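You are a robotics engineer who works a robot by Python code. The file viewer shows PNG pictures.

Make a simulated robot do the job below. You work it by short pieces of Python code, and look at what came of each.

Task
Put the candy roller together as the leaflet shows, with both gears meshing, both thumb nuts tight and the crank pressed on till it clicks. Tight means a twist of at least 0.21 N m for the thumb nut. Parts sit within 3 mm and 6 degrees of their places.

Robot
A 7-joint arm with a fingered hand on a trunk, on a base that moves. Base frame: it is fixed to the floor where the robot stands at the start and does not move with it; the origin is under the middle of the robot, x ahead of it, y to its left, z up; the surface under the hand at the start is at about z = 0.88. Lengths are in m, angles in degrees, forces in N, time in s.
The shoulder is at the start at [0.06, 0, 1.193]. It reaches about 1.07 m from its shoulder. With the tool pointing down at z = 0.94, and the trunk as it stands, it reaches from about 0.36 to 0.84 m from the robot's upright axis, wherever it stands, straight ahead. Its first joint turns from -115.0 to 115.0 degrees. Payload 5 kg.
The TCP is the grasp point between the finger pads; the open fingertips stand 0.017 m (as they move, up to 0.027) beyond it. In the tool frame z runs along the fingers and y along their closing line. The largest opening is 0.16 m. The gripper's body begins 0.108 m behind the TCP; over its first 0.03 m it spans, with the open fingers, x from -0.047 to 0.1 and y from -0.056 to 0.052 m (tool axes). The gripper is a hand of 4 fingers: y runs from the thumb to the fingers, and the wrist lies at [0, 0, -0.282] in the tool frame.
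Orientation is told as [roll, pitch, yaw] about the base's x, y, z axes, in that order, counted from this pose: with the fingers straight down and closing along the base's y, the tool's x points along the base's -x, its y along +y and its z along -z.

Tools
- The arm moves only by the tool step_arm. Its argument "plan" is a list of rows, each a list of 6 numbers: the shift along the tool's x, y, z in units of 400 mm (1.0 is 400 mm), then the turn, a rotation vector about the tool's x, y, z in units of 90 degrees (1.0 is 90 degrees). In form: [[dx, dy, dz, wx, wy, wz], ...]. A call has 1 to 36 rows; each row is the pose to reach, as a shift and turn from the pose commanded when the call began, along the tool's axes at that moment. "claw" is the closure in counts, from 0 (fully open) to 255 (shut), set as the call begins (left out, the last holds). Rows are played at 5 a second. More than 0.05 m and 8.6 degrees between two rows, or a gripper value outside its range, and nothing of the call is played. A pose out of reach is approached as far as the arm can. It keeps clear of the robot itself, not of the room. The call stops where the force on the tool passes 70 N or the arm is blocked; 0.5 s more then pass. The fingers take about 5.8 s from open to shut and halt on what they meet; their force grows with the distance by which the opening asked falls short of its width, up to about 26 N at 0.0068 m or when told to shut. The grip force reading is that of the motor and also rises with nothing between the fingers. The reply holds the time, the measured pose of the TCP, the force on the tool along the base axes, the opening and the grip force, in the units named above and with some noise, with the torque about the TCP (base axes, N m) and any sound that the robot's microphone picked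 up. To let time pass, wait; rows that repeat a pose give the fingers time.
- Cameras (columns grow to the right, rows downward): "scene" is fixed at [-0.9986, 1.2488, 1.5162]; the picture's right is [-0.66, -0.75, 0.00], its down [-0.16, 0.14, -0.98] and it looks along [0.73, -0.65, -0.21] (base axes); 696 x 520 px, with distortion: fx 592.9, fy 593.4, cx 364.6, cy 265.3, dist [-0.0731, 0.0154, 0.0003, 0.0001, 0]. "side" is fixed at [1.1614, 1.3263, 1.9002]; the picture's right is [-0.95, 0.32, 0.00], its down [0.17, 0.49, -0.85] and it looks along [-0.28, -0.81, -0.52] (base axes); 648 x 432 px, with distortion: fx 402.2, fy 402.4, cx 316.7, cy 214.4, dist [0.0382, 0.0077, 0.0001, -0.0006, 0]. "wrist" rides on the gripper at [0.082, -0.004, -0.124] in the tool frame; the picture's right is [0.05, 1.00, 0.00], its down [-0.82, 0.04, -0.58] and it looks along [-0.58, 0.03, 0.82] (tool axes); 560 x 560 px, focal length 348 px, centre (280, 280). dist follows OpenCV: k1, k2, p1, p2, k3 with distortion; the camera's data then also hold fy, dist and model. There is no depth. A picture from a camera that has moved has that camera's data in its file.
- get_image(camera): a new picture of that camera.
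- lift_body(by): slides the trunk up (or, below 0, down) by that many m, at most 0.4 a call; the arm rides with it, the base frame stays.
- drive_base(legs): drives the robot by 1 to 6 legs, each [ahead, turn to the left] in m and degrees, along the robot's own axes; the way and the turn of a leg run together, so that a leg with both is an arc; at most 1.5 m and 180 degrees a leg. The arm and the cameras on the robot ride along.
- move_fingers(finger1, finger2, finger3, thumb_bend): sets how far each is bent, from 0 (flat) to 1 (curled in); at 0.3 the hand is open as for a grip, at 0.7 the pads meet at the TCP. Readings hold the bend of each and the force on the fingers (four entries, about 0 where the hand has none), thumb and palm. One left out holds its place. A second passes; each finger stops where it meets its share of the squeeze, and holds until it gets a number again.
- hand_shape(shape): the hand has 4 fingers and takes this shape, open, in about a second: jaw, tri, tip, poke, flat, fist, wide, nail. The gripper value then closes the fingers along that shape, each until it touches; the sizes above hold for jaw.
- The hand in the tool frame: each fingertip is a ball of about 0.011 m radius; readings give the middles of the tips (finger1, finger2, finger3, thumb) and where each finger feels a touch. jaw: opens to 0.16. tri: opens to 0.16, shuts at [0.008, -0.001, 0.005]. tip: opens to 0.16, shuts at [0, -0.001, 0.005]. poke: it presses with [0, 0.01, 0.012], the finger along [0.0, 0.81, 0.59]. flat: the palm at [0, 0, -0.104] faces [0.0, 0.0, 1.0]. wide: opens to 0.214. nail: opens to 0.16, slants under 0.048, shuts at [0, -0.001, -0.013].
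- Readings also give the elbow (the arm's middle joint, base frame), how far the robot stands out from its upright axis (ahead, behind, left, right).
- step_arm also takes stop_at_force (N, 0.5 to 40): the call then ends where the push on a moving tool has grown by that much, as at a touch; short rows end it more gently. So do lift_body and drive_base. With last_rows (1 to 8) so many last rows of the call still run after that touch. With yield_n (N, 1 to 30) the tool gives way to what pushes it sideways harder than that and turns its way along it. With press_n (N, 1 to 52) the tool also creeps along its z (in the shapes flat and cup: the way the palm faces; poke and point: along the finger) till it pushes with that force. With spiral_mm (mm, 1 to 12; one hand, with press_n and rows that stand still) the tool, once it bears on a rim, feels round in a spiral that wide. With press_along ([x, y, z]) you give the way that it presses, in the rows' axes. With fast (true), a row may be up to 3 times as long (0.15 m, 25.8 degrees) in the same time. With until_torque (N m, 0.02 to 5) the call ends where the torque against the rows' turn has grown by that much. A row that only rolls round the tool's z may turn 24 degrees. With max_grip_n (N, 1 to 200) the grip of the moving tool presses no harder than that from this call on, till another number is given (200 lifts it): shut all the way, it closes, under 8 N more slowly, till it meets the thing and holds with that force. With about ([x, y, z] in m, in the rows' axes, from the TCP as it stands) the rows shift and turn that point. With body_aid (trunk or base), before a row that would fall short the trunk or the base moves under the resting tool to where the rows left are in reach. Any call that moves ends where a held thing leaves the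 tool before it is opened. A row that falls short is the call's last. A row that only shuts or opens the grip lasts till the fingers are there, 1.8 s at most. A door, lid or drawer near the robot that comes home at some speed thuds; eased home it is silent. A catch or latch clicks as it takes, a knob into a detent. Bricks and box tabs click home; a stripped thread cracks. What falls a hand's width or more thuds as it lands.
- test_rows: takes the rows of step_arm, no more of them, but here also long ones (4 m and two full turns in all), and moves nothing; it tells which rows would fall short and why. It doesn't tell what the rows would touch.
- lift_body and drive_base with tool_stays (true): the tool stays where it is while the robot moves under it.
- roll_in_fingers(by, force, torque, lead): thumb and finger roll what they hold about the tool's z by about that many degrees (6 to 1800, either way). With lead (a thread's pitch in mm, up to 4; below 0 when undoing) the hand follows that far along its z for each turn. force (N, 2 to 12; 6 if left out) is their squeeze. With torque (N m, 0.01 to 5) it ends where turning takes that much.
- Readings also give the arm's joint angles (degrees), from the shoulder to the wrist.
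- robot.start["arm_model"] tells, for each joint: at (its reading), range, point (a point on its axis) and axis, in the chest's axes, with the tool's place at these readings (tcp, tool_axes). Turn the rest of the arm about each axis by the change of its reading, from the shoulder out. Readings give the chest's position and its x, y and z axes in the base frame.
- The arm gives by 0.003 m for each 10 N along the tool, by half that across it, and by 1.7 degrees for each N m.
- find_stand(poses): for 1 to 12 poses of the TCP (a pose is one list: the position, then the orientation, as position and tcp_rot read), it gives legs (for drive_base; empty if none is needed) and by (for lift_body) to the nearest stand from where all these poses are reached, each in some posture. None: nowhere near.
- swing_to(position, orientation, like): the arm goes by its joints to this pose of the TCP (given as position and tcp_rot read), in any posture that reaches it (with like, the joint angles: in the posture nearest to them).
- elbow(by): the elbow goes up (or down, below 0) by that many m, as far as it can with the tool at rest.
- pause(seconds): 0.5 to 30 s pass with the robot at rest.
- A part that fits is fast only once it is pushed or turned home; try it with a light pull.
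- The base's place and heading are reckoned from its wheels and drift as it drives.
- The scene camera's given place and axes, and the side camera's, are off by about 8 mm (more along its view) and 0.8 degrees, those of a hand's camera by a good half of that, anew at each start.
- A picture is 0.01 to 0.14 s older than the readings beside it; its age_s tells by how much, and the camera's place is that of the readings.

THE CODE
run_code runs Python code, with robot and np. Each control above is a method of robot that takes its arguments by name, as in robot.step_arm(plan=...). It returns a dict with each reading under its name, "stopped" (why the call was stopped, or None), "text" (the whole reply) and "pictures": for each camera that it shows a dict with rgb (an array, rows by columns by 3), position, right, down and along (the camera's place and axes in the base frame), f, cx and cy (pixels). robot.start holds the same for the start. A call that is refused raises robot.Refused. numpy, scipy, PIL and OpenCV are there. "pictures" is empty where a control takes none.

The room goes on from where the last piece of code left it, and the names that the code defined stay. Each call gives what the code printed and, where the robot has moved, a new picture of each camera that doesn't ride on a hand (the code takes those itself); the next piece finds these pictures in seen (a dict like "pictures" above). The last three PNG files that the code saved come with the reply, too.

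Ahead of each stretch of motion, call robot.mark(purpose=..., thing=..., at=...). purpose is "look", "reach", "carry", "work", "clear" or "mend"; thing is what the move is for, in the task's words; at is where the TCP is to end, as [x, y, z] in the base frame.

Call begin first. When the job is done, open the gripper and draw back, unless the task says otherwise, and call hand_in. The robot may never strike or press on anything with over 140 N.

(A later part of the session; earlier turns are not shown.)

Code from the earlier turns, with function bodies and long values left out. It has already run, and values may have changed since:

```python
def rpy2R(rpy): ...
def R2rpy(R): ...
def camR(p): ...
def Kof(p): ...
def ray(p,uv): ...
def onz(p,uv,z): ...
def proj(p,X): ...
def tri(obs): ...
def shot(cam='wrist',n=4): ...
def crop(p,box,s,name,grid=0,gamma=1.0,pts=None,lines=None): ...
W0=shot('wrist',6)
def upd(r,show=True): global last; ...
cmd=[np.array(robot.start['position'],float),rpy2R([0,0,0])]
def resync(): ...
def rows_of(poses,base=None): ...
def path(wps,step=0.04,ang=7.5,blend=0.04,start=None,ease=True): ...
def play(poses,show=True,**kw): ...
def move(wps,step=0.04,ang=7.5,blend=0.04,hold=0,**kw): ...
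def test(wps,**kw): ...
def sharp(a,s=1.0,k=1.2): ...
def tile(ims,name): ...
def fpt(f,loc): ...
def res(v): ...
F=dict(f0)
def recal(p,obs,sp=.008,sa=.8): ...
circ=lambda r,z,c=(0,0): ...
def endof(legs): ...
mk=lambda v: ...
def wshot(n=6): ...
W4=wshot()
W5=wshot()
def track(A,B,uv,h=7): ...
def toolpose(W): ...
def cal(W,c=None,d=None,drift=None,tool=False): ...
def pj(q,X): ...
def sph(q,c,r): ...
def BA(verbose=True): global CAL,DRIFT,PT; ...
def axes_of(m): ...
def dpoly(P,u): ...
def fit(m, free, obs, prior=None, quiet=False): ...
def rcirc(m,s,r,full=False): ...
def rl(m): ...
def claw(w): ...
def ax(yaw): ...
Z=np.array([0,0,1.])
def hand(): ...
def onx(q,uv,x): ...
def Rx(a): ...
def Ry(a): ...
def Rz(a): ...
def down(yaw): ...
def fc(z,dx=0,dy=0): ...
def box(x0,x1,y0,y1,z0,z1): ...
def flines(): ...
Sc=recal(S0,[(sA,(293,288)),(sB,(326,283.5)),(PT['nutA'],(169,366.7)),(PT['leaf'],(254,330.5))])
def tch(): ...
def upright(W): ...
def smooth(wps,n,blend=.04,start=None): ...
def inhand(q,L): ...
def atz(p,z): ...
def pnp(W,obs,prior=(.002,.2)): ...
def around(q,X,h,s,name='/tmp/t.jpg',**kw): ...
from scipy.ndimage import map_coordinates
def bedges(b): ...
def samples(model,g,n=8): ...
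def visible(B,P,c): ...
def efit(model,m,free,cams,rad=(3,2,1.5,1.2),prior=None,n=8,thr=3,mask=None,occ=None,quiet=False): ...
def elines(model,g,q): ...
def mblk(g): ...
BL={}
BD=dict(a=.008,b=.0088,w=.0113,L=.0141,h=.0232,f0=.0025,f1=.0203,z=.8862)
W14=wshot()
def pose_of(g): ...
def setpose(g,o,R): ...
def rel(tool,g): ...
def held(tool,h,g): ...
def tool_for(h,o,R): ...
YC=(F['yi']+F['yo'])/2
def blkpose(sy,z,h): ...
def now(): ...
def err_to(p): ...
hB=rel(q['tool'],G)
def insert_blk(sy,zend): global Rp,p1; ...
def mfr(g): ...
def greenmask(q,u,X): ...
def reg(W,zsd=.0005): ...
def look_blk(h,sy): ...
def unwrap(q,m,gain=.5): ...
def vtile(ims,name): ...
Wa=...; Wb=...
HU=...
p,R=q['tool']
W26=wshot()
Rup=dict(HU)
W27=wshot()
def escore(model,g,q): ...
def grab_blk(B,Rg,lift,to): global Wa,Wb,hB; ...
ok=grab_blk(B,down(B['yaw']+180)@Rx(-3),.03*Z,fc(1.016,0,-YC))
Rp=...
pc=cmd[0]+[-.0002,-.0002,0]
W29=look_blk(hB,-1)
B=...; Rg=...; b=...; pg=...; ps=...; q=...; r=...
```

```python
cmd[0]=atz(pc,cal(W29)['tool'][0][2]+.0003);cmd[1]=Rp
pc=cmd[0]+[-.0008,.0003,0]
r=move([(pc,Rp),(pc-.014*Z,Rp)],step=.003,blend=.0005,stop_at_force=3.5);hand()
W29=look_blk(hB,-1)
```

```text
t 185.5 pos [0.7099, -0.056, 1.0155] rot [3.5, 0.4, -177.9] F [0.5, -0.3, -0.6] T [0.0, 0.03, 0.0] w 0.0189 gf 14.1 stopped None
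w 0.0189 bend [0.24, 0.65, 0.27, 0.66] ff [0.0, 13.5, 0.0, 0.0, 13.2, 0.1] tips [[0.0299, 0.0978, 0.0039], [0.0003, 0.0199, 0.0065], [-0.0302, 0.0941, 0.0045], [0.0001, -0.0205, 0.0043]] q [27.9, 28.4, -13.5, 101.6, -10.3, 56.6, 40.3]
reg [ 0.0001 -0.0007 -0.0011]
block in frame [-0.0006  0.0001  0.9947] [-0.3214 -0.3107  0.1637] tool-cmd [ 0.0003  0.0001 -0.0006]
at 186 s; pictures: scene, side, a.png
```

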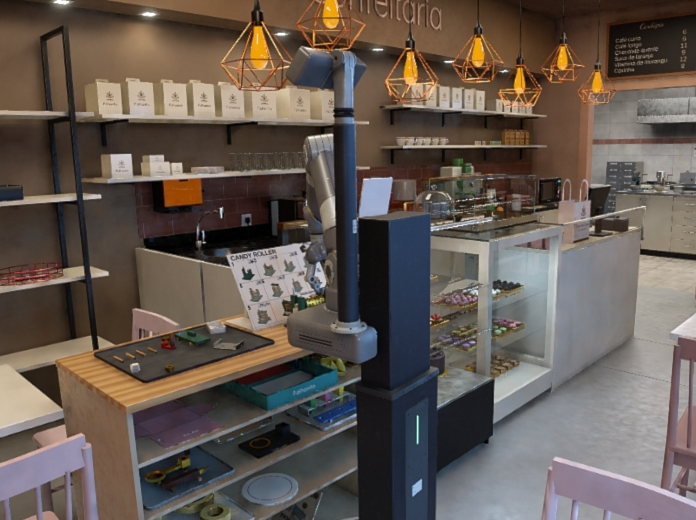

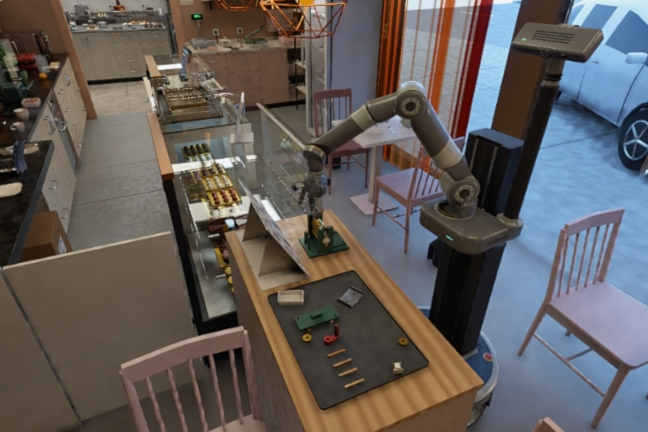

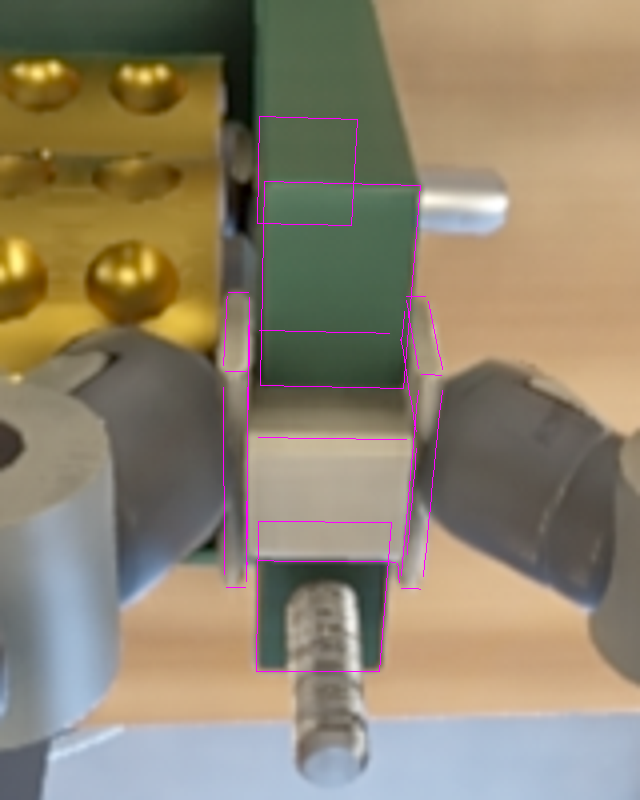

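```python
robot.mark(purpose='clear',thing='bearing block',at=[.705,.07,1.085])
ps=[(cmd[0].copy(),Rp)]*3
ps+=path([(atz(pc,1.08),Rp),([.705,.07,1.085],down(-130))],step=.025,start=ps[-1],blend=.02)
r=play(ps,claw=claw(.036));W30=wshot();q=reg(W30)
G=setpose(dict(B),fc(.9845,0,-YC),Rz(F['yaw']));around(q,fc(.99,0,-YC),60,6,'b.png',lines=elines(mblk,G,q),grid=0)
b=dict(BL['blk4'],**BD);b['x']+=.001;Rg=down(b['yaw'])@Rx(-3);pg=np.array([b['x'],b['y'],.9015])-Rg@[0,-.001,.005]
robot.mark(purpose='reach',thing='bearing block',at=list(map(float,pg)))
r=play(smooth([([.70,.3,1.075],down(-85)),(pg+.09*Z,Rg),(pg+.04*Z,Rg)],26));hand()
W31=wshot();q=cal(W31);B=efit(mblk,b,['x','y','yaw'],[q],rad=(4,3,2,1.5));print(b['x'],b['y'],b['yaw'],q['tool'][0]-cmd[0])
crop(q,(150,120,400,320),4,'c.png',lines=elines(mblk,B,q))
```

```text
t 189.6 pos [0.7067, 0.0703, 1.0841] rot [0.1, 0.1, -130.0] F [0.3, 0.4, 0.5] T [0.03, 0.01, -0.01] w 0.0356 gf 0.0 stopped None
reg [-0.0003  0.0007 -0.0001]
t 195.3 pos [0.703, 0.6674, 0.9466] rot [3.1, -0.1, -14.1] F [0.0, 0.0, -0.5] T [0.03, 0.01, -0.01] w 0.0356 gf 0.1 stopped None
w 0.0356 bend [0.03, 0.61, 0.01, 0.61] ff [0.1, 0.1, 0.0, 0.0, 0.0, 0.0] tips [[0.03, 0.1223, -0.0124], [0.0004, 0.0285, 0.0056], [-0.0296, 0.125, -0.0149], [0.0003, -0.0311, 0.0039]] q [-15.8, 48.3, 25.6, 82.1, -38.5, 60.7, -35.4]
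x=0.7008 y=0.6681 yaw=-14.7300 | n 159 med 0.43
0.7024908886379325 0.6669064612380912 -14.291034805495528 [0.0006 0.0003 0.0002]
at 195 s; pictures: scene, side, b.png, c.png
```

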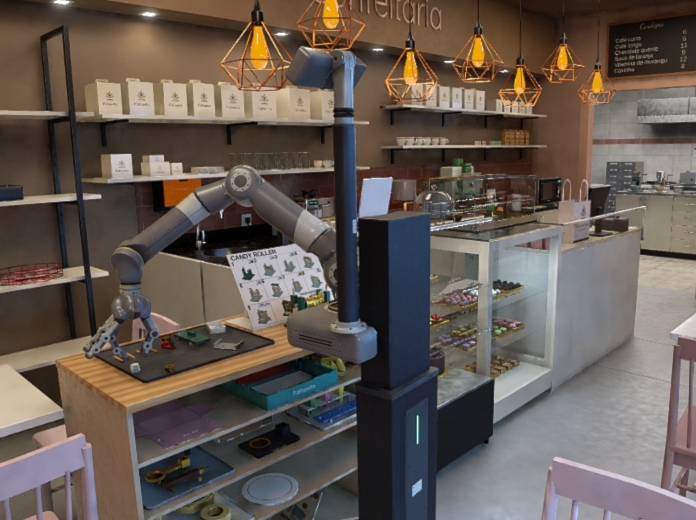

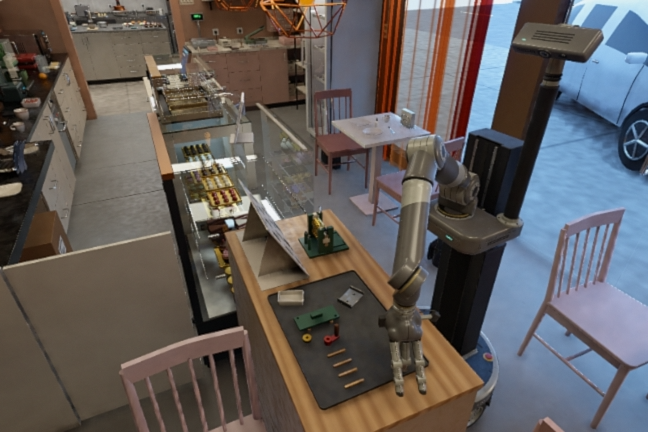

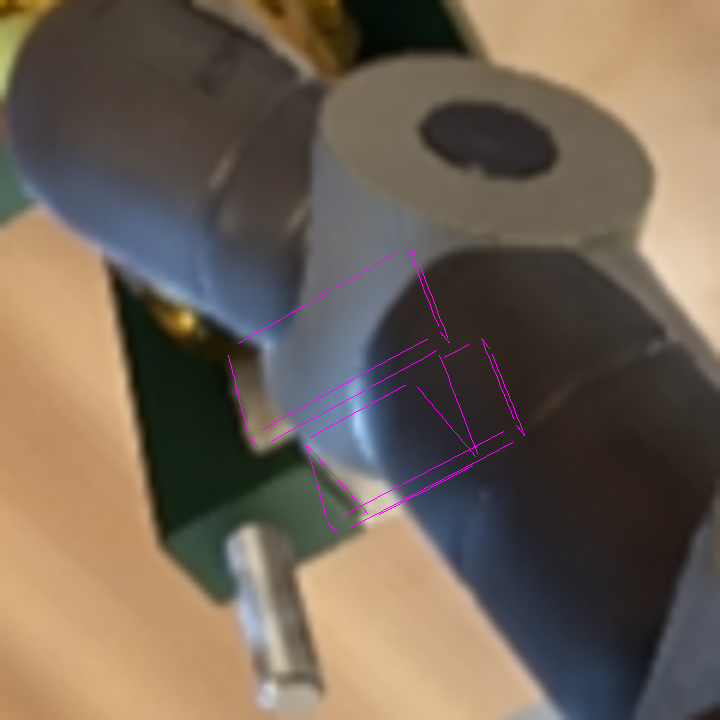

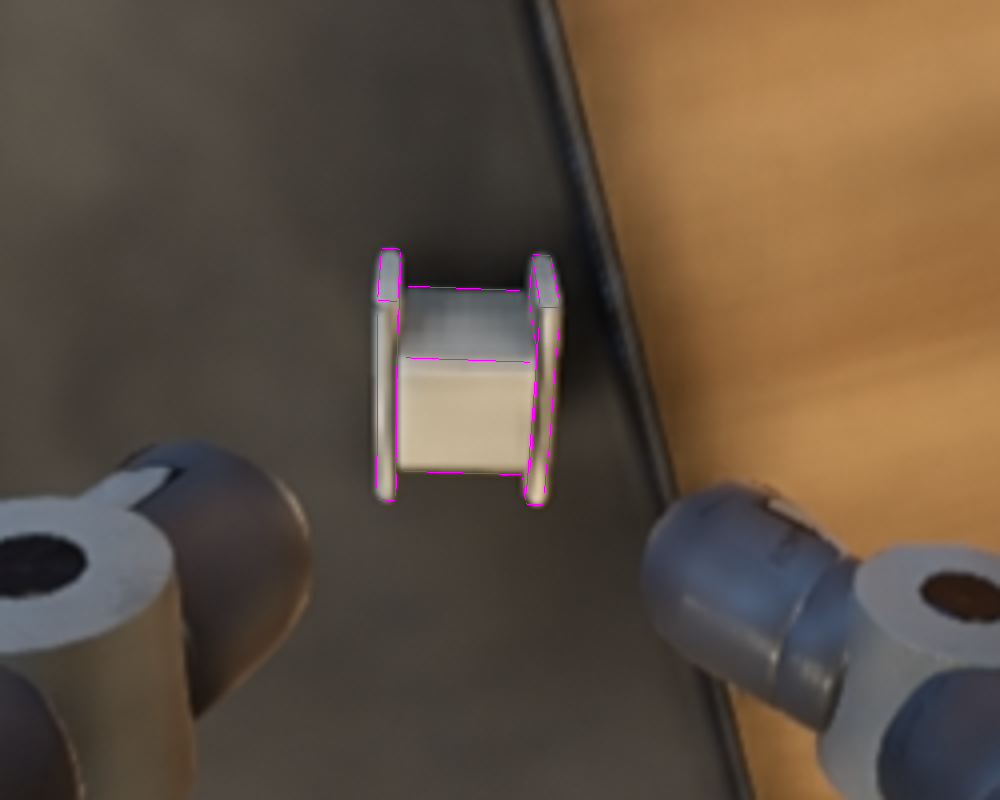

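```python
ok=grab_blk(B,down(B['yaw'])@Rx(-4),.03*Z,fc(1.016,0,YC))
if ok:
    p1,Rp=blkpose(1,1.0145,hB);print(p1,R2rpy(Rp))
    r=play(smooth([([.70,.55,1.02],down(-10)@Rx(-4)),([.705,.2,1.075],Rp),(atz(p1,1.075),Rp),(p1,Rp)],24,blend=.03));hand()
    W32=look_blk(hB,1);q=cal(W32)
    G=setpose(dict(B),fc(.9845,0,-YC),Rz(F['yaw']));crop(q,(0,120,260,300),4,'b.png',lines=elines(mblk,G,q),gamma=.7)
    G=held(q['tool'],hB,B);G2=efit(mblk,G,['x','y','z','yaw'],[q],rad=(2,1.5,1.5));print(pose_of(G2)[0]-pose_of(G)[0])
```

```text
t 197.4 pos [0.7004, 0.6681, 0.9071] rot [3.9, -0.5, -14.5] F [-0.8, 0.5, -0.4] T [0.0, 0.04, -0.02] w 0.0356 gf 0.1 stopped None
x=0.7015 y=0.6674 yaw=-13.8462 | n 145 med 0.50
before [-0.0004 -0.0019  0.0207] [ 0.0001 -0.0005 -0.0001]
t 199.5 pos [0.702, 0.6684, 0.9061] rot [4.0, -0.6, -14.4] F [1.9, 1.1, 0.8] T [0.03, 0.01, 0.09] w 0.0207 gf 14.1 stopped None
t 200.8 pos [0.7008, 0.668, 0.9366] rot [3.8, -0.6, -14.5] F [0.5, 0.5, 0.6] T [0.03, 0.01, -0.01] w 0.0191 gf 14.2 stopped None
w 0.0191 bend [0.16, 0.62, 0.26, 0.68] ff [0.1, 12.6, 0.0, 0.0, 12.6, 0.1] tips [[0.0302, 0.1056, -0.0002], [0.0002, 0.0266, 0.006], [-0.0306, 0.0956, 0.0044], [-0.0003, -0.0151, 0.003]] q [-16.0, 48.3, 25.2, 83.8, -37.9, 57.5, -33.3]
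touch [None, [0.0001, 0.0179, 0.005], None, [0.0009, -0.0047, 0.0054]] meanF None heard None
x=0.7025 y=0.6704 z=0.9161 yaw=-14.8767 roll=-0.2581 pitch=-0.0233 | n 61 med 0.42
[-0.0005  0.0015  0.0207]
[0.7039 0.0591 1.035 ] [ 4.1258 -0.5301  2.1627]
t 205.8 pos [0.7051, 0.0595, 1.0356] rot [4.0, -0.7, 2.2] F [-0.8, -0.1, -0.1] T [0.0, 0.0, -0.02] w 0.0202 gf 13.8 stopped None
w 0.0202 bend [0.16, 0.63, 0.26, 0.68] ff [0.0, 13.0, 0.1, 0.1, 13.0, 0.1] tips [[0.0302, 0.1056, -0.0002], [-0.0003, 0.025, 0.0054], [-0.0306, 0.0956, 0.0044], [-0.0002, -0.0164, 0.0041]] q [54.0, 24.0, 27.6, 108.1, -24.9, 60.1, -121.2]
reg [ 0.001  -0.0003 -0.0005]
block in frame [ 0.002  -0.0007  1.0143] [-0.1168 -0.1111  0.0022] tool-cmd [ 0.002  -0.0006 -0.0002]
x=0.7064 y=0.0614 z=1.0152 yaw=4.8623 | n 94 med 0.41
[-0.0001 -0.0001  0.0009]
at 206 s; pictures: scene, side, a.png, b.png
```

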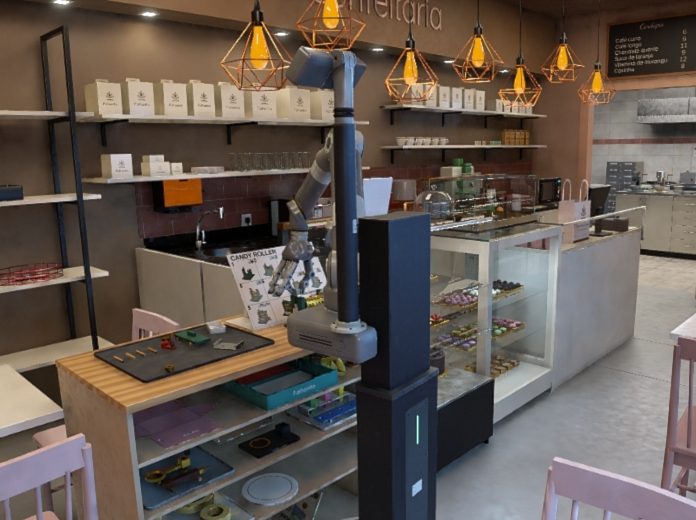

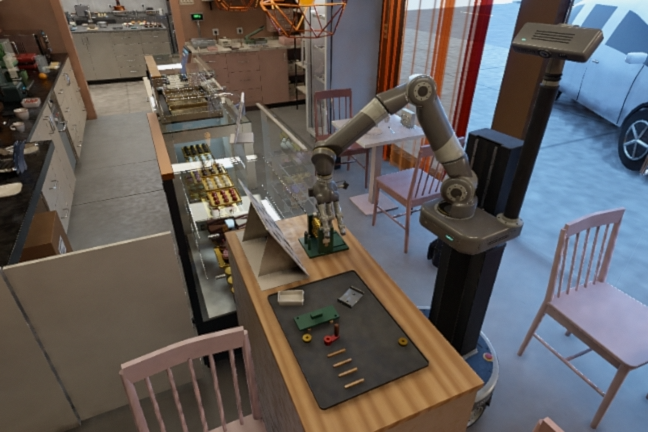

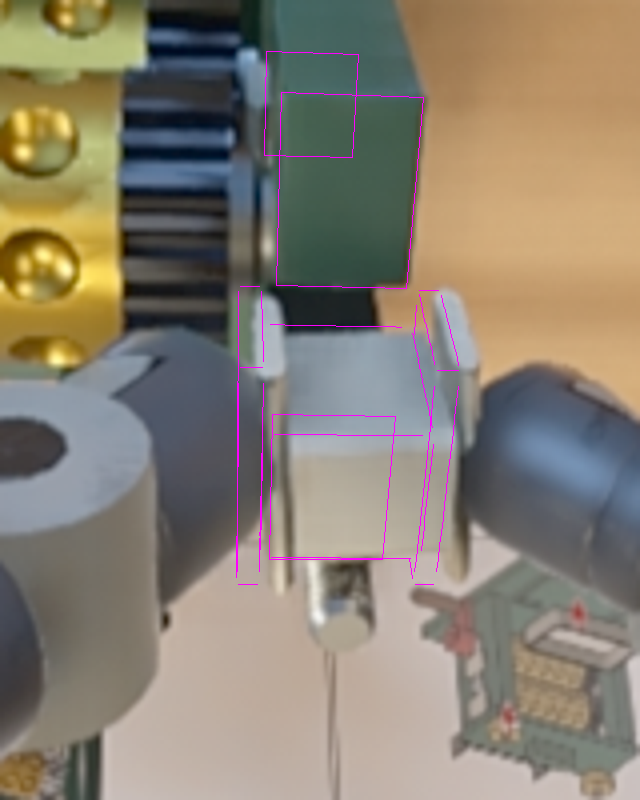

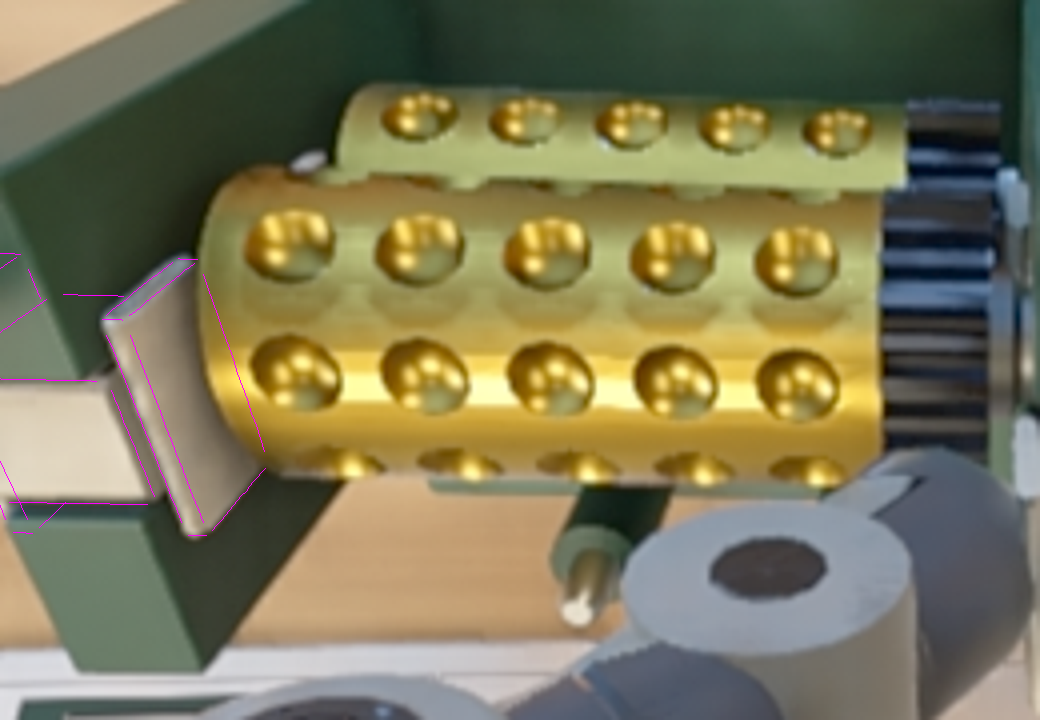

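```python
q=cal(W32);G0=held(q['tool'],hB,B)
c=[dict(G0,x=G0['x']+dx,y=G0['y']+dy,yaw=G0['yaw']+da) for dx in np.arange(-.001,.0011,.0005) for dy in np.arange(.001,.005,.00025) for da in range(-8,9,2)]
G=max(c,key=lambda g:escore(mblk,g,q))
G=efit(mblk,G,['x','y','z','yaw','roll','pitch'],[q],rad=(2,2,1.5,1.5),prior=dict(z=(G['z'],.0001),roll=(0,1),pitch=(0,1)))
tile([crop(q,(235,210,325,310),8,'/tmp/t.jpg',grid=10),crop(q,(235,210,325,310),8,'/tmp/t.jpg',lines=elines(mblk,G,q))],'a.png')
```

```text
x=0.7076 y=0.0647 z=1.0135 yaw=6.2548 roll=-0.1862 pitch=-1.2361 | n 178 med 0.30
at 206 s; pictures: a.png
```

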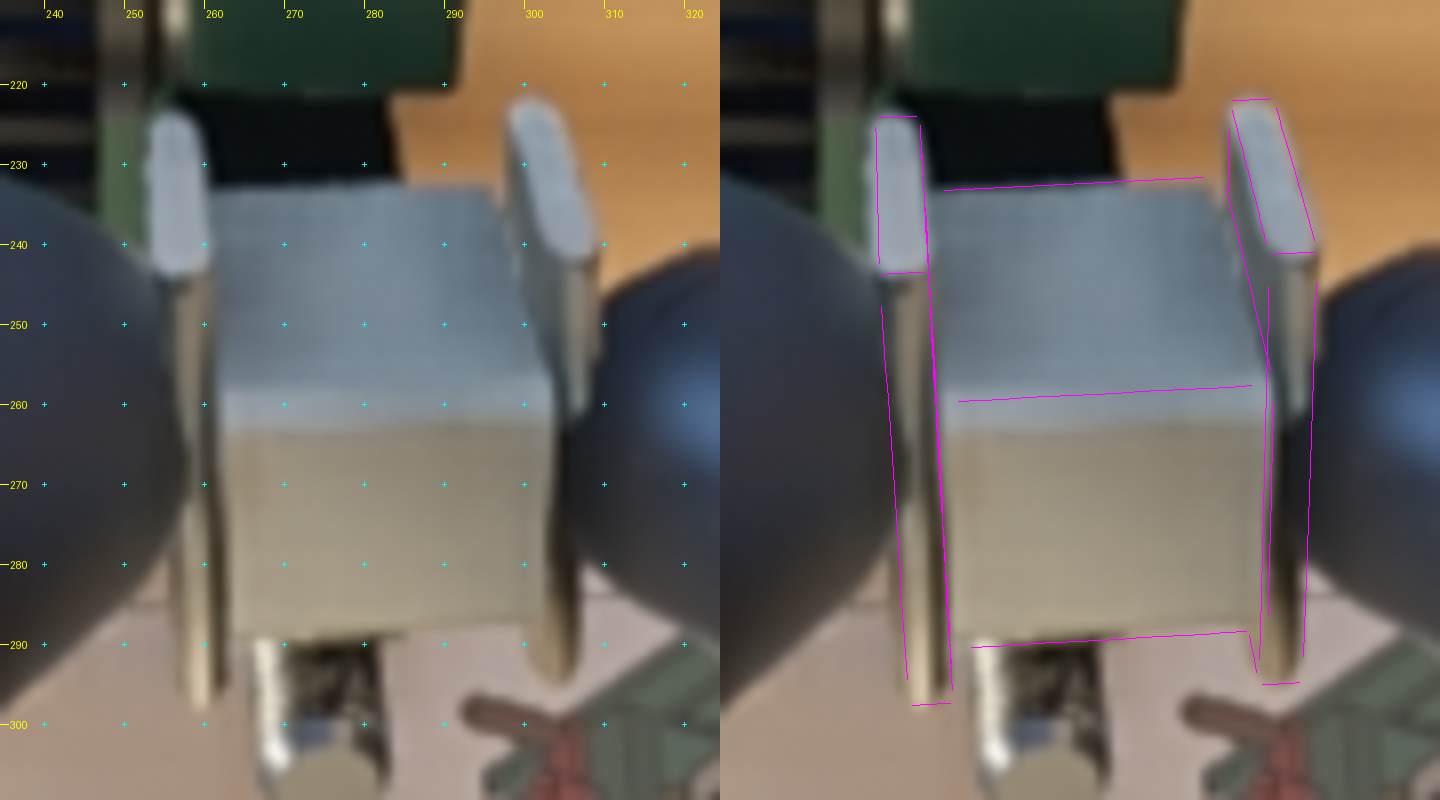

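```python
G['pitch']=-.5;G['x']-=.0002;hB=rel(q['tool'],G);eo=q['tool'][0]-cmd[0]
p1,Rp=blkpose(1,1.012,hB)
r=move([(p1-eo,Rp)],step=.003,ang=2.5);hand()
W33=wshot();q=reg(W33);G0=held(q['tool'],hB,B)
G=efit(mblk,G0,['x','y','yaw'],[q],rad=(2.5,2,1.5,1.5));hB=rel(q['tool'],G)
o,R=pose_of(G);e=Rz(-F['yaw'])@(o-fc(0,0,YC));print(e)
crop(q,(190,150,350,350),4,'b.png',lines=elines(mblk,G,q)+flines(),gamma=.7)
if np.hypot(*e[:2])<.001:
    pc=cmd[0]-[e[0]-.0002,e[1]-.0003,0]
    r=move([(pc-.0005*Z,Rp),(pc-(e[2]-.9958)*Z,Rp)],step=.003,blend=.0005,stop_at_force=3.5);hand()
    W34=look_blk(hB,1)
```

```text
t 206.8 pos [0.7017, 0.0567, 1.0334] rot [4.4, -0.5, -2.1] F [-0.5, 0.8, -0.1] T [-0.03, -0.02, -0.01] w 0.0202 gf 14.1 stopped None
w 0.0202 bend [0.16, 0.63, 0.26, 0.68] ff [0.0, 13.1, 0.0, 0.0, 13.1, 0.0] tips [[0.0302, 0.1056, -0.0002], [-0.0003, 0.025, 0.0054], [-0.0306, 0.0956, 0.0044], [-0.0002, -0.0164, 0.0041]] q [53.9, 23.6, 26.8, 108.7, -23.9, 59.6, -117.8]
reg [ 0.0009 -0.0003  0.0003]
x=0.7040 y=0.0629 yaw=1.8258 | n 167 med 0.37
[-0.0004  0.0008  1.0122]
t 208.7 pos [0.7018, 0.0554, 1.0175] rot [4.4, -0.5, -2.1] F [0.7, 1.0, 1.0] T [0.02, -0.02, -0.04] w 0.02 gf 13.7 stopped None
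w 0.02 bend [0.16, 0.63, 0.26, 0.68] ff [0.0, 13.4, 0.0, 0.1, 12.3, 0.0] tips [[0.0302, 0.1056, -0.0002], [-0.0003, 0.025, 0.0054], [-0.0306, 0.0956, 0.0044], [-0.0002, -0.0164, 0.0041]] q [53.5, 25.2, 26.3, 109.2, -24.0, 57.2, -116.7]
reg [ 0.0012  0.0003 -0.0002]
block in frame [0.0003 0.     0.9957] [ 0.1252 -0.3888 -0.0029] tool-cmd [ 0.0016 -0.0001 -0.    ]
at 209 s; pictures: scene, side, b.png, a.png
```

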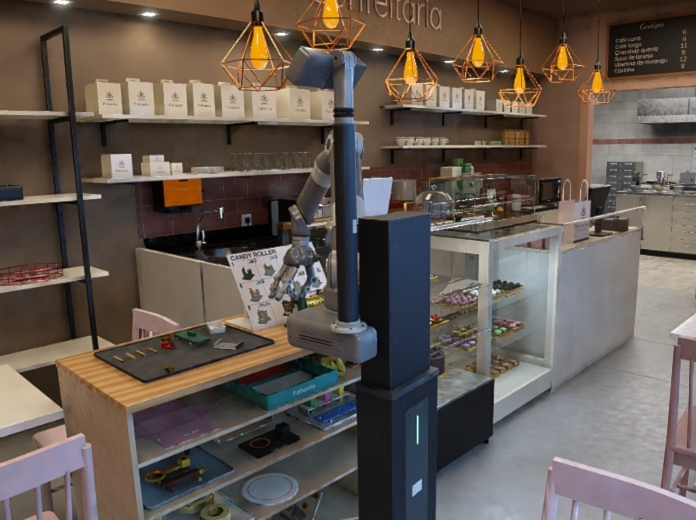

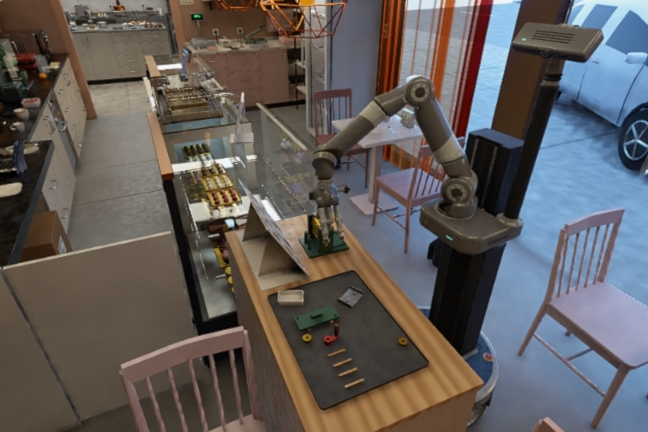

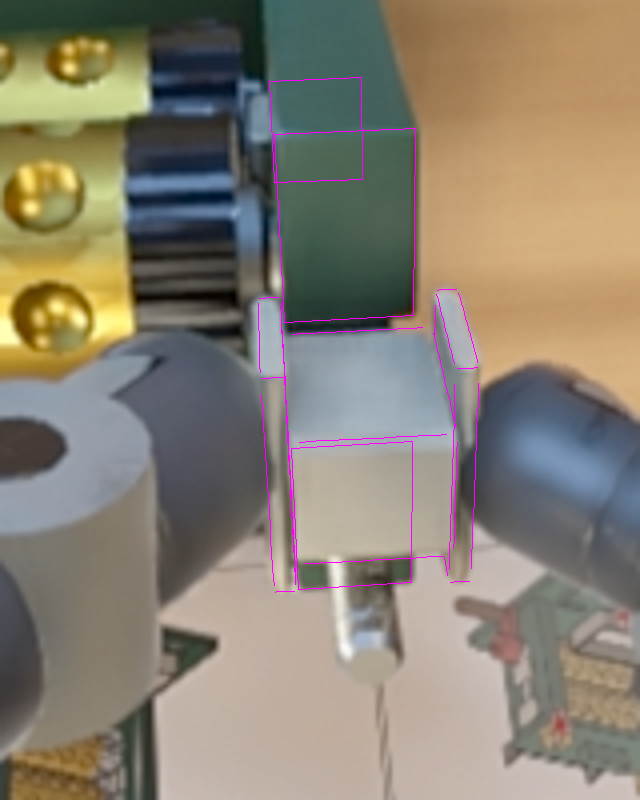

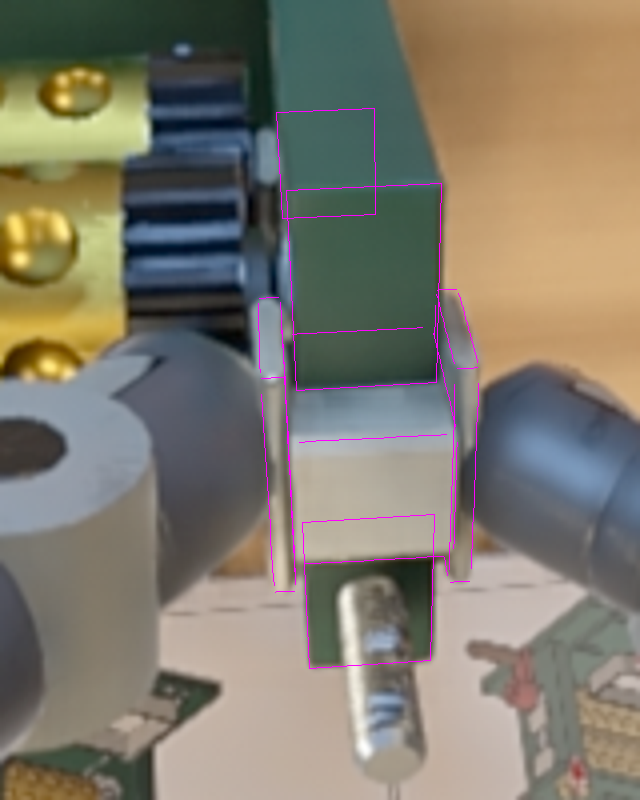

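```python
robot.mark(purpose='clear',thing='bearing block',at=[.705,.11,1.085])
ps=[(cmd[0]+[0,.0004,0],Rp)]*3
ps+=path([(atz(pc,1.07),Rp),([.71,.11,1.085],down(-10))],step=.025,start=ps[-1],blend=.015)
r=play(ps,claw=claw(.045));W35=wshot();q=reg(W35);print(q['tool'][0]-cmd[0])
L=[]
for sy in(1,-1): L+=elines(mblk,setpose(dict(B),fc(.9845,0,sy*YC),Rz(F['yaw'])),q)
crop(q,(0,60,280,280),4,'a.png',lines=L,gamma=.7)
def mcap(g): return [(-g['L'],g['L'],-g['w'],g['w'],-g['t'],0),(-g['l'],g['l'],-g['b'],g['b'],0,g['h'])]
c=(PT['hole1']+PT['hole2'])/2
CP=dict(x=c[0],y=c[1],z=.9042,yaw=4.9,L=.0715,w=.029,t=.006,l=.02,b=.006,h=.014)
cams=[cal(W0),cal(W4),cal(W14),cal(W5)]
CP=efit(mcap,CP,['x','y','z','yaw','L','w','t','l','b','h'],cams,rad=(4,3,2,1.5),mask=greenmask)
tile([around(cams[0],c,42,7,lines=elines(mcap,CP,cams[0]),gamma=.6,grid=0),crop(cams[1],(280,0,490,190),3,'/tmp/t.jpg',lines=elines(mcap,CP,cams[1]),gamma=.6),crop(Sc,(170,320,215,350),14,'/tmp/t.jpg',lines=elines(mcap,CP,Sc),gamma=.6)],'b.png')
```

```text
t 212.0 pos [0.7092, 0.1104, 1.0852] rot [0.1, -0.5, -10.1] F [0.1, 1.6, -0.3] T [-0.06, 0.02, -0.01] w 0.0449 gf 0.1 stopped None
reg [ 0.0008 -0.0007  0.0001]
[ 0.0011 -0.0001 -0.0002]
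x=0.8601 y=0.4040 z=0.9048 yaw=4.7547 L=0.0715 w=0.0286 t=0.0019 l=0.0192 b=0.0063 h=0.0139 | n 298 med 0.27
at 212 s; pictures: scene, side, a.png, b.png
```

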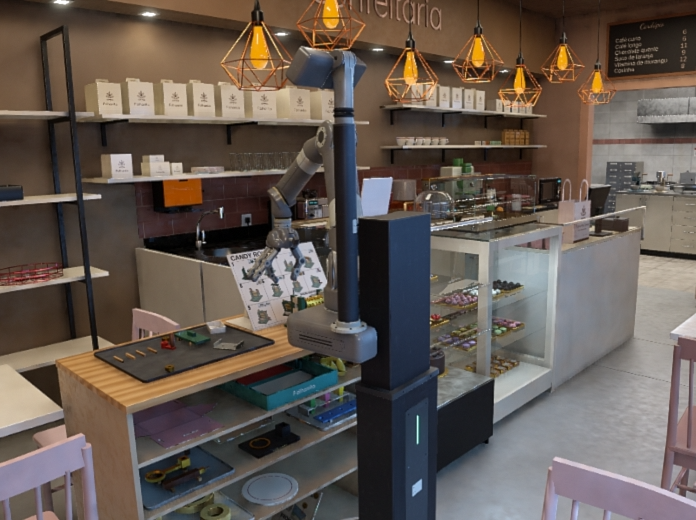

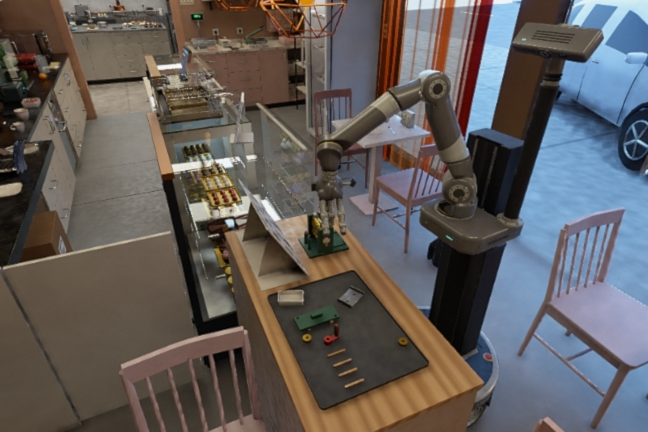

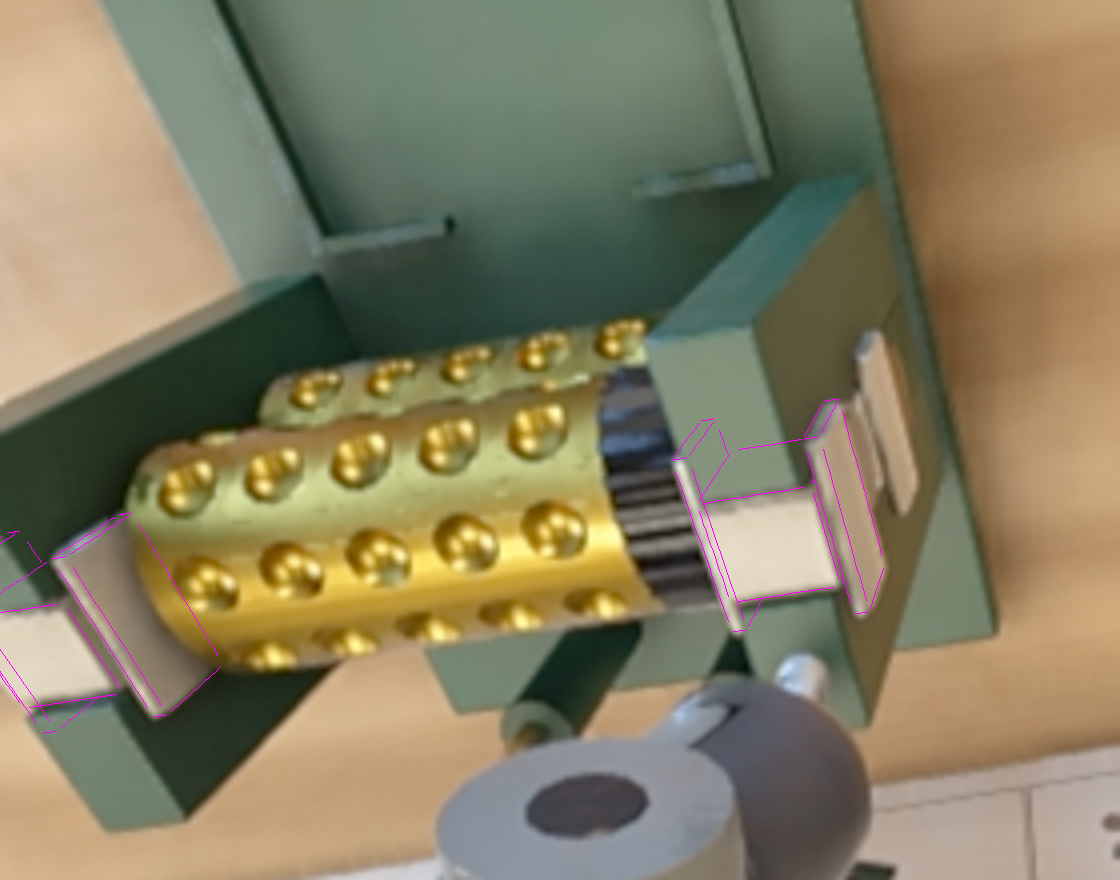

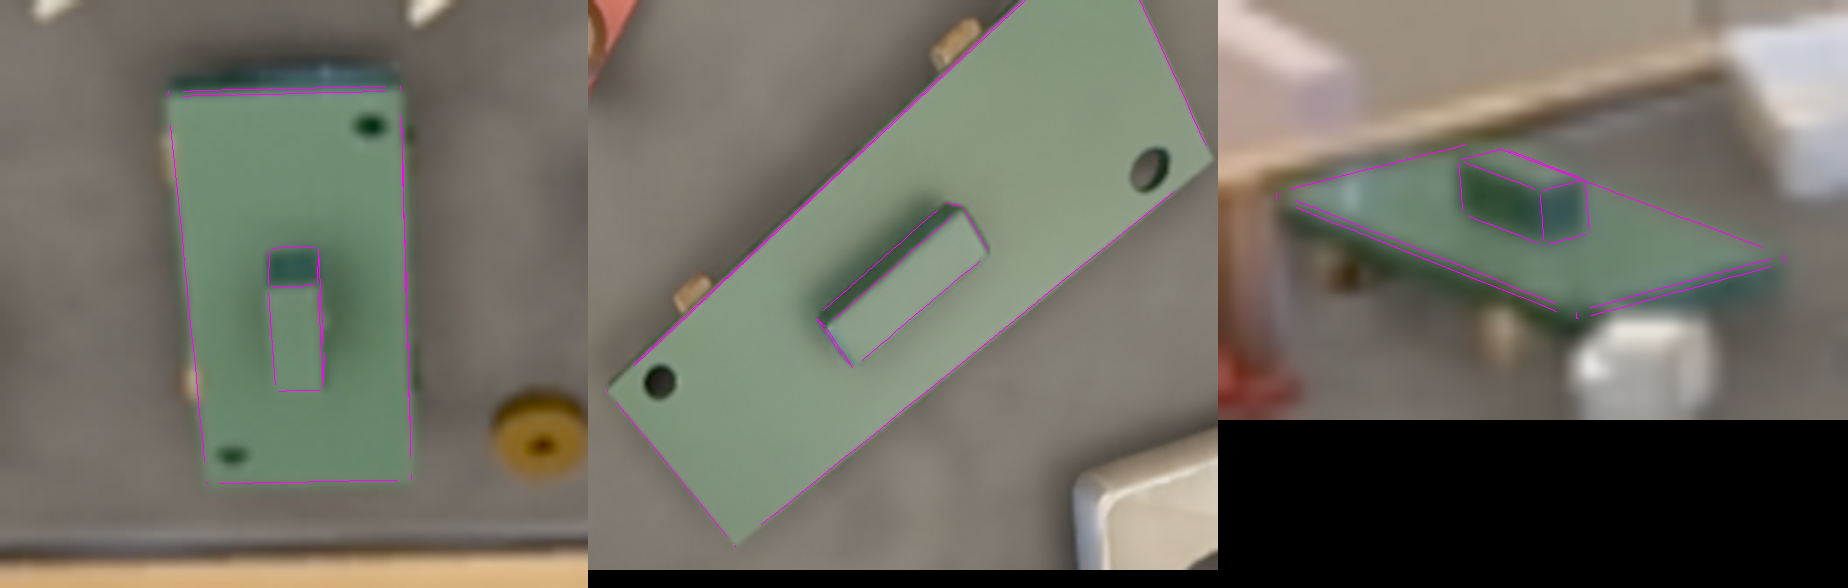

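```python
cmd[0]=cmd[0]+[.0008,0,0]
CP['t']=.008
Rg=down(CP['yaw'])@Rx(-1.8);pg=np.array([CP['x'],CP['y'],CP['z']-.004])-Rg@[0,-.001,.0048]
robot.mark(purpose='reach',thing='cap plate',at=list(map(float,pg)))
upd(robot.hand_shape(shape='jaw'))
r=play(smooth([([.76,.3,1.07],down(0)),(pg+.1*Z,Rg),(pg+.05*Z,Rg)],20,blend=.05),claw=claw(.067));hand()
W36=wshot();q=cal(W36);C=efit(mcap,CP,['x','y','z','yaw','t'],[q],rad=(3,2,1.5),mask=greenmask);print(q['tool'][0]-cmd[0])
crop(q,(130,10,430,350),3.5,'a.png',lines=elines(mcap,C,q),grid=10,gamma=.7)
```

```text
t 212.9 pos [0.7094, 0.1101, 1.0849] rot [0.1, -0.5, -10.0] F [0.1, 0.1, -1.0] T [-0.01, -0.02, 0.02] w 0.1595 gf 0.1 stopped None
t 217.4 pos [0.8603, 0.4057, 0.9565] rot [1.8, -0.4, 4.8] F [-1.2, -0.8, 0.2] T [0.03, 0.0, 0.01] w 0.0665 gf 0.1 stopped None
w 0.0665 bend [0.53, 0.53, 0.53, 0.53] ff [0.1, 0.1, 0.0, 0.1, 0.0, 0.1] tips [[0.0304, 0.0439, 0.006], [0.0002, 0.0441, 0.0062], [-0.0294, 0.0442, 0.0055], [0.0001, -0.0471, 0.0041]] q [12.2, 50.2, 28.4, 77.9, -42.2, 67.1, -82.8]
x=0.8594 y=0.4052 z=0.9041 yaw=4.7842 t=0.0023 | n 112 med 0.25
[0.0004 0.0007 0.0005]
at 217 s; pictures: scene, side, a.png
```

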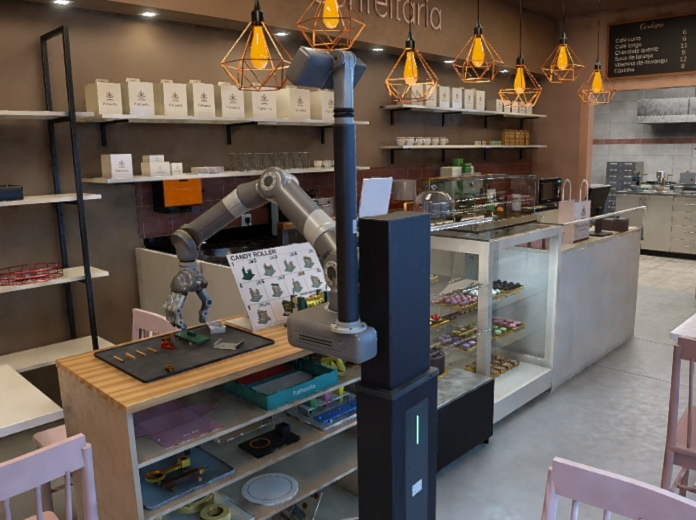

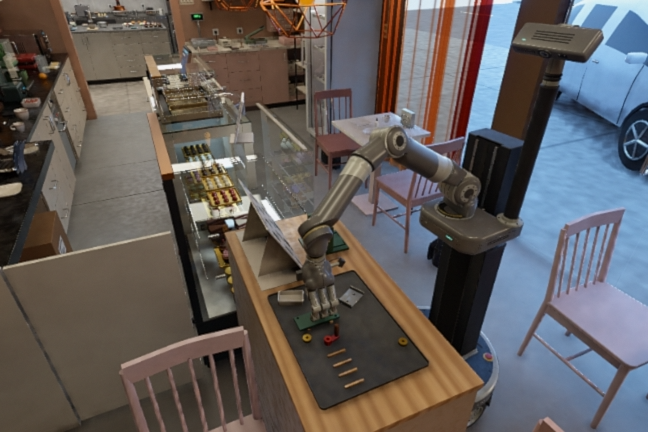

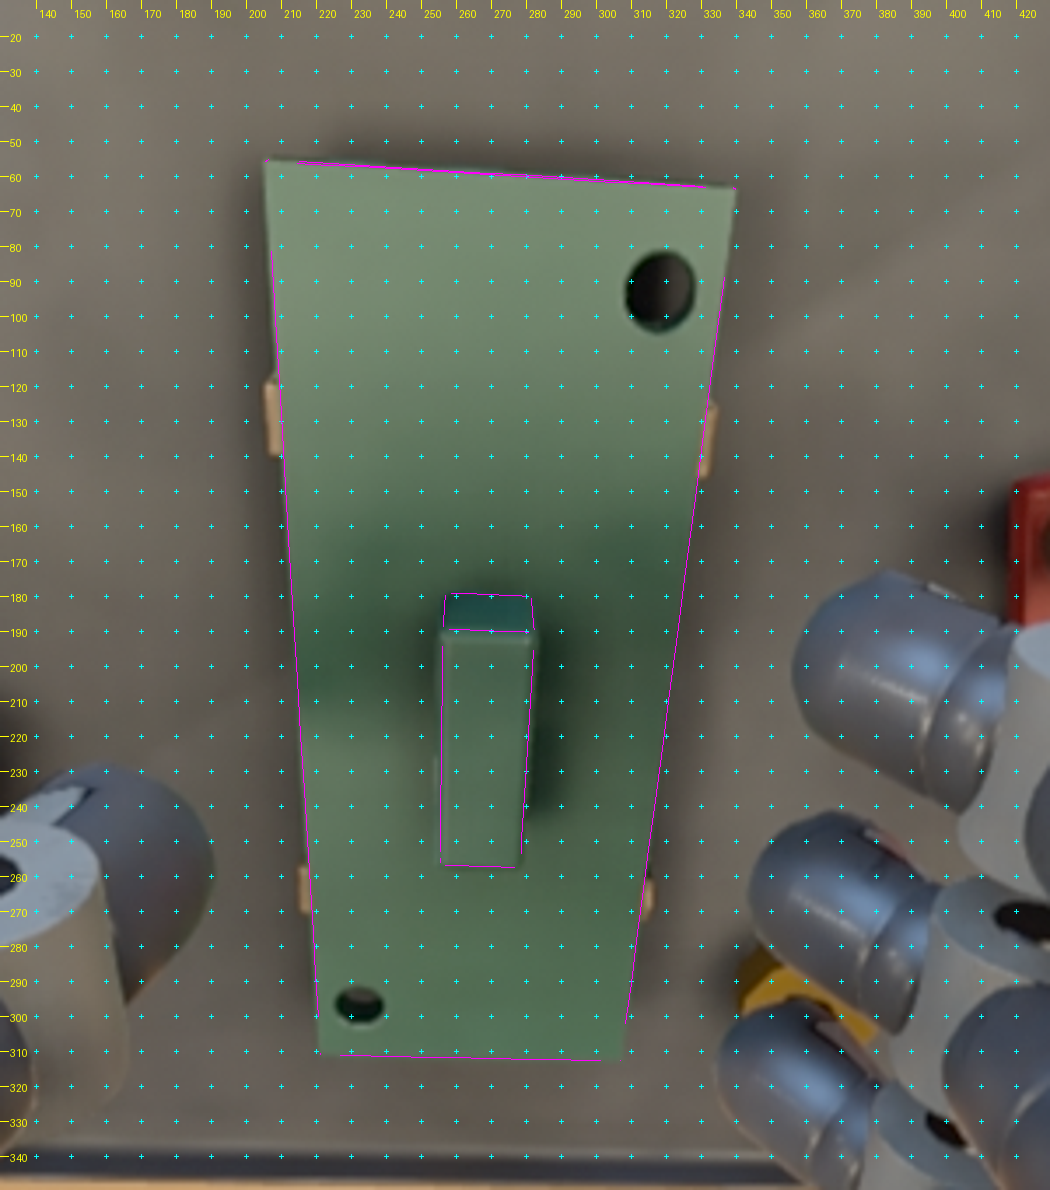

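```python
C['t']=.008;e=q['tool'][0]-cmd[0]
pg=np.array([C['x'],C['y'],C['z']-.0038])-Rg@[0,-.001,.0048]-e
r=move([(pg+.025*Z,Rg),(pg,Rg)],step=.008,blend=.01,stop_at_force=4);hand()
if not r['stopped']:
    Wa=wshot();qa=cal(Wa);Ca=efit(mcap,C,['x','y','z','yaw'],[qa],rad=(4,3,2,1.5),mask=greenmask);hC=rel(qa['tool'],Ca);print(hC[0])
    r=play([(pg,Rg)]*3,claw=255,max_grip_n=20);hand();tch()
    robot.mark(purpose='carry',thing='cap plate',at=list(map(float,fc(1.019))))
    r=move([(pg+.015*Z,Rg)],step=.005);hand();tch();Wb=wshot();q=cal(Wb)
    G=efit(mcap,held(q['tool'],hC,C),['x','y','z','yaw','pitch','roll'],[q],rad=(5,4,3,2,1.5),mask=greenmask);hC=rel(q['tool'],G);print(hC[0])
    crop(q,(130,40,430,420),3,'a.png',lines=elines(mcap,G,q),grid=10,gamma=.7)
```

```text
t 220.0 pos [0.8592, 0.4065, 0.9042] rot [1.8, -0.4, 4.8] F [-0.9, -0.3, -1.1] T [-0.01, -0.01, 0.01] w 0.0665 gf 0.1 stopped None
w 0.0665 bend [0.53, 0.53, 0.53, 0.53] ff [0.1, 0.0, 0.0, 0.0, 0.0, 0.0] tips [[0.0304, 0.0439, 0.006], [0.0002, 0.0441, 0.0062], [-0.0294, 0.0442, 0.0055], [0.0001, -0.0471, 0.0041]] q [11.4, 54.2, 27.2, 78.6, -42.3, 61.6, -80.0]
x=0.8588 y=0.4050 z=0.9032 yaw=4.7788 | n 80 med 0.33
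[ 0.0002 -0.0013  0.0018]
t 221.5 pos [0.8593, 0.4063, 0.9039] rot [1.8, -0.4, 4.7] F [0.7, -0.5, 0.1] T [0.06, 0.02, 0.0] w 0.0525 gf 20.3 stopped None
w 0.0525 bend [0.57, 0.57, 0.57, 0.57] ff [6.0, 6.2, 6.2, 0.0, 18.9, 0.0] tips [[0.0298, 0.0364, 0.0056], [0.0006, 0.0361, 0.0053], [-0.0294, 0.0363, 0.0056], [-0.0003, -0.0395, 0.0034]] q [11.5, 54.2, 27.2, 78.6, -42.2, 61.5, -79.9]
touch [[0.0319, 0.0282, 0.0073], [-0.0004, 0.0285, 0.0059], [-0.0293, 0.0282, 0.0055], [-0.0001, -0.0301, 0.0034]] meanF [0.21, -0.23, -0.03] heard None
t 223.0 pos [0.8598, 0.4066, 0.92] rot [1.6, -0.4, 4.7] F [-0.7, 0.6, -5.5] T [-0.02, 0.01, 0.0] w 0.0521 gf 20.0 stopped None
w 0.0521 bend [0.57, 0.57, 0.57, 0.57] ff [5.9, 6.0, 6.1, 0.1, 18.2, 0.1] tips [[0.0298, 0.0364, 0.0056], [0.0006, 0.0361, 0.0053], [-0.0294, 0.0363, 0.0056], [-0.0003, -0.0395, 0.0034]] q [11.6, 52.9, 27.5, 78.5, -42.0, 63.1, -80.8]
touch [[0.0303, 0.0281, 0.0054], [0.0005, 0.0287, 0.0064], [-0.0301, 0.0277, 0.0064], [0.0003, -0.0291, 0.0042]] meanF None heard None
x=0.8599 y=0.4051 z=0.9201 yaw=4.6965 pitch=-3.5886 roll=-2.2599 | n 92 med 0.32
[-0.     -0.0007  0.0004]
at 223 s; pictures: scene, side, a.png
```

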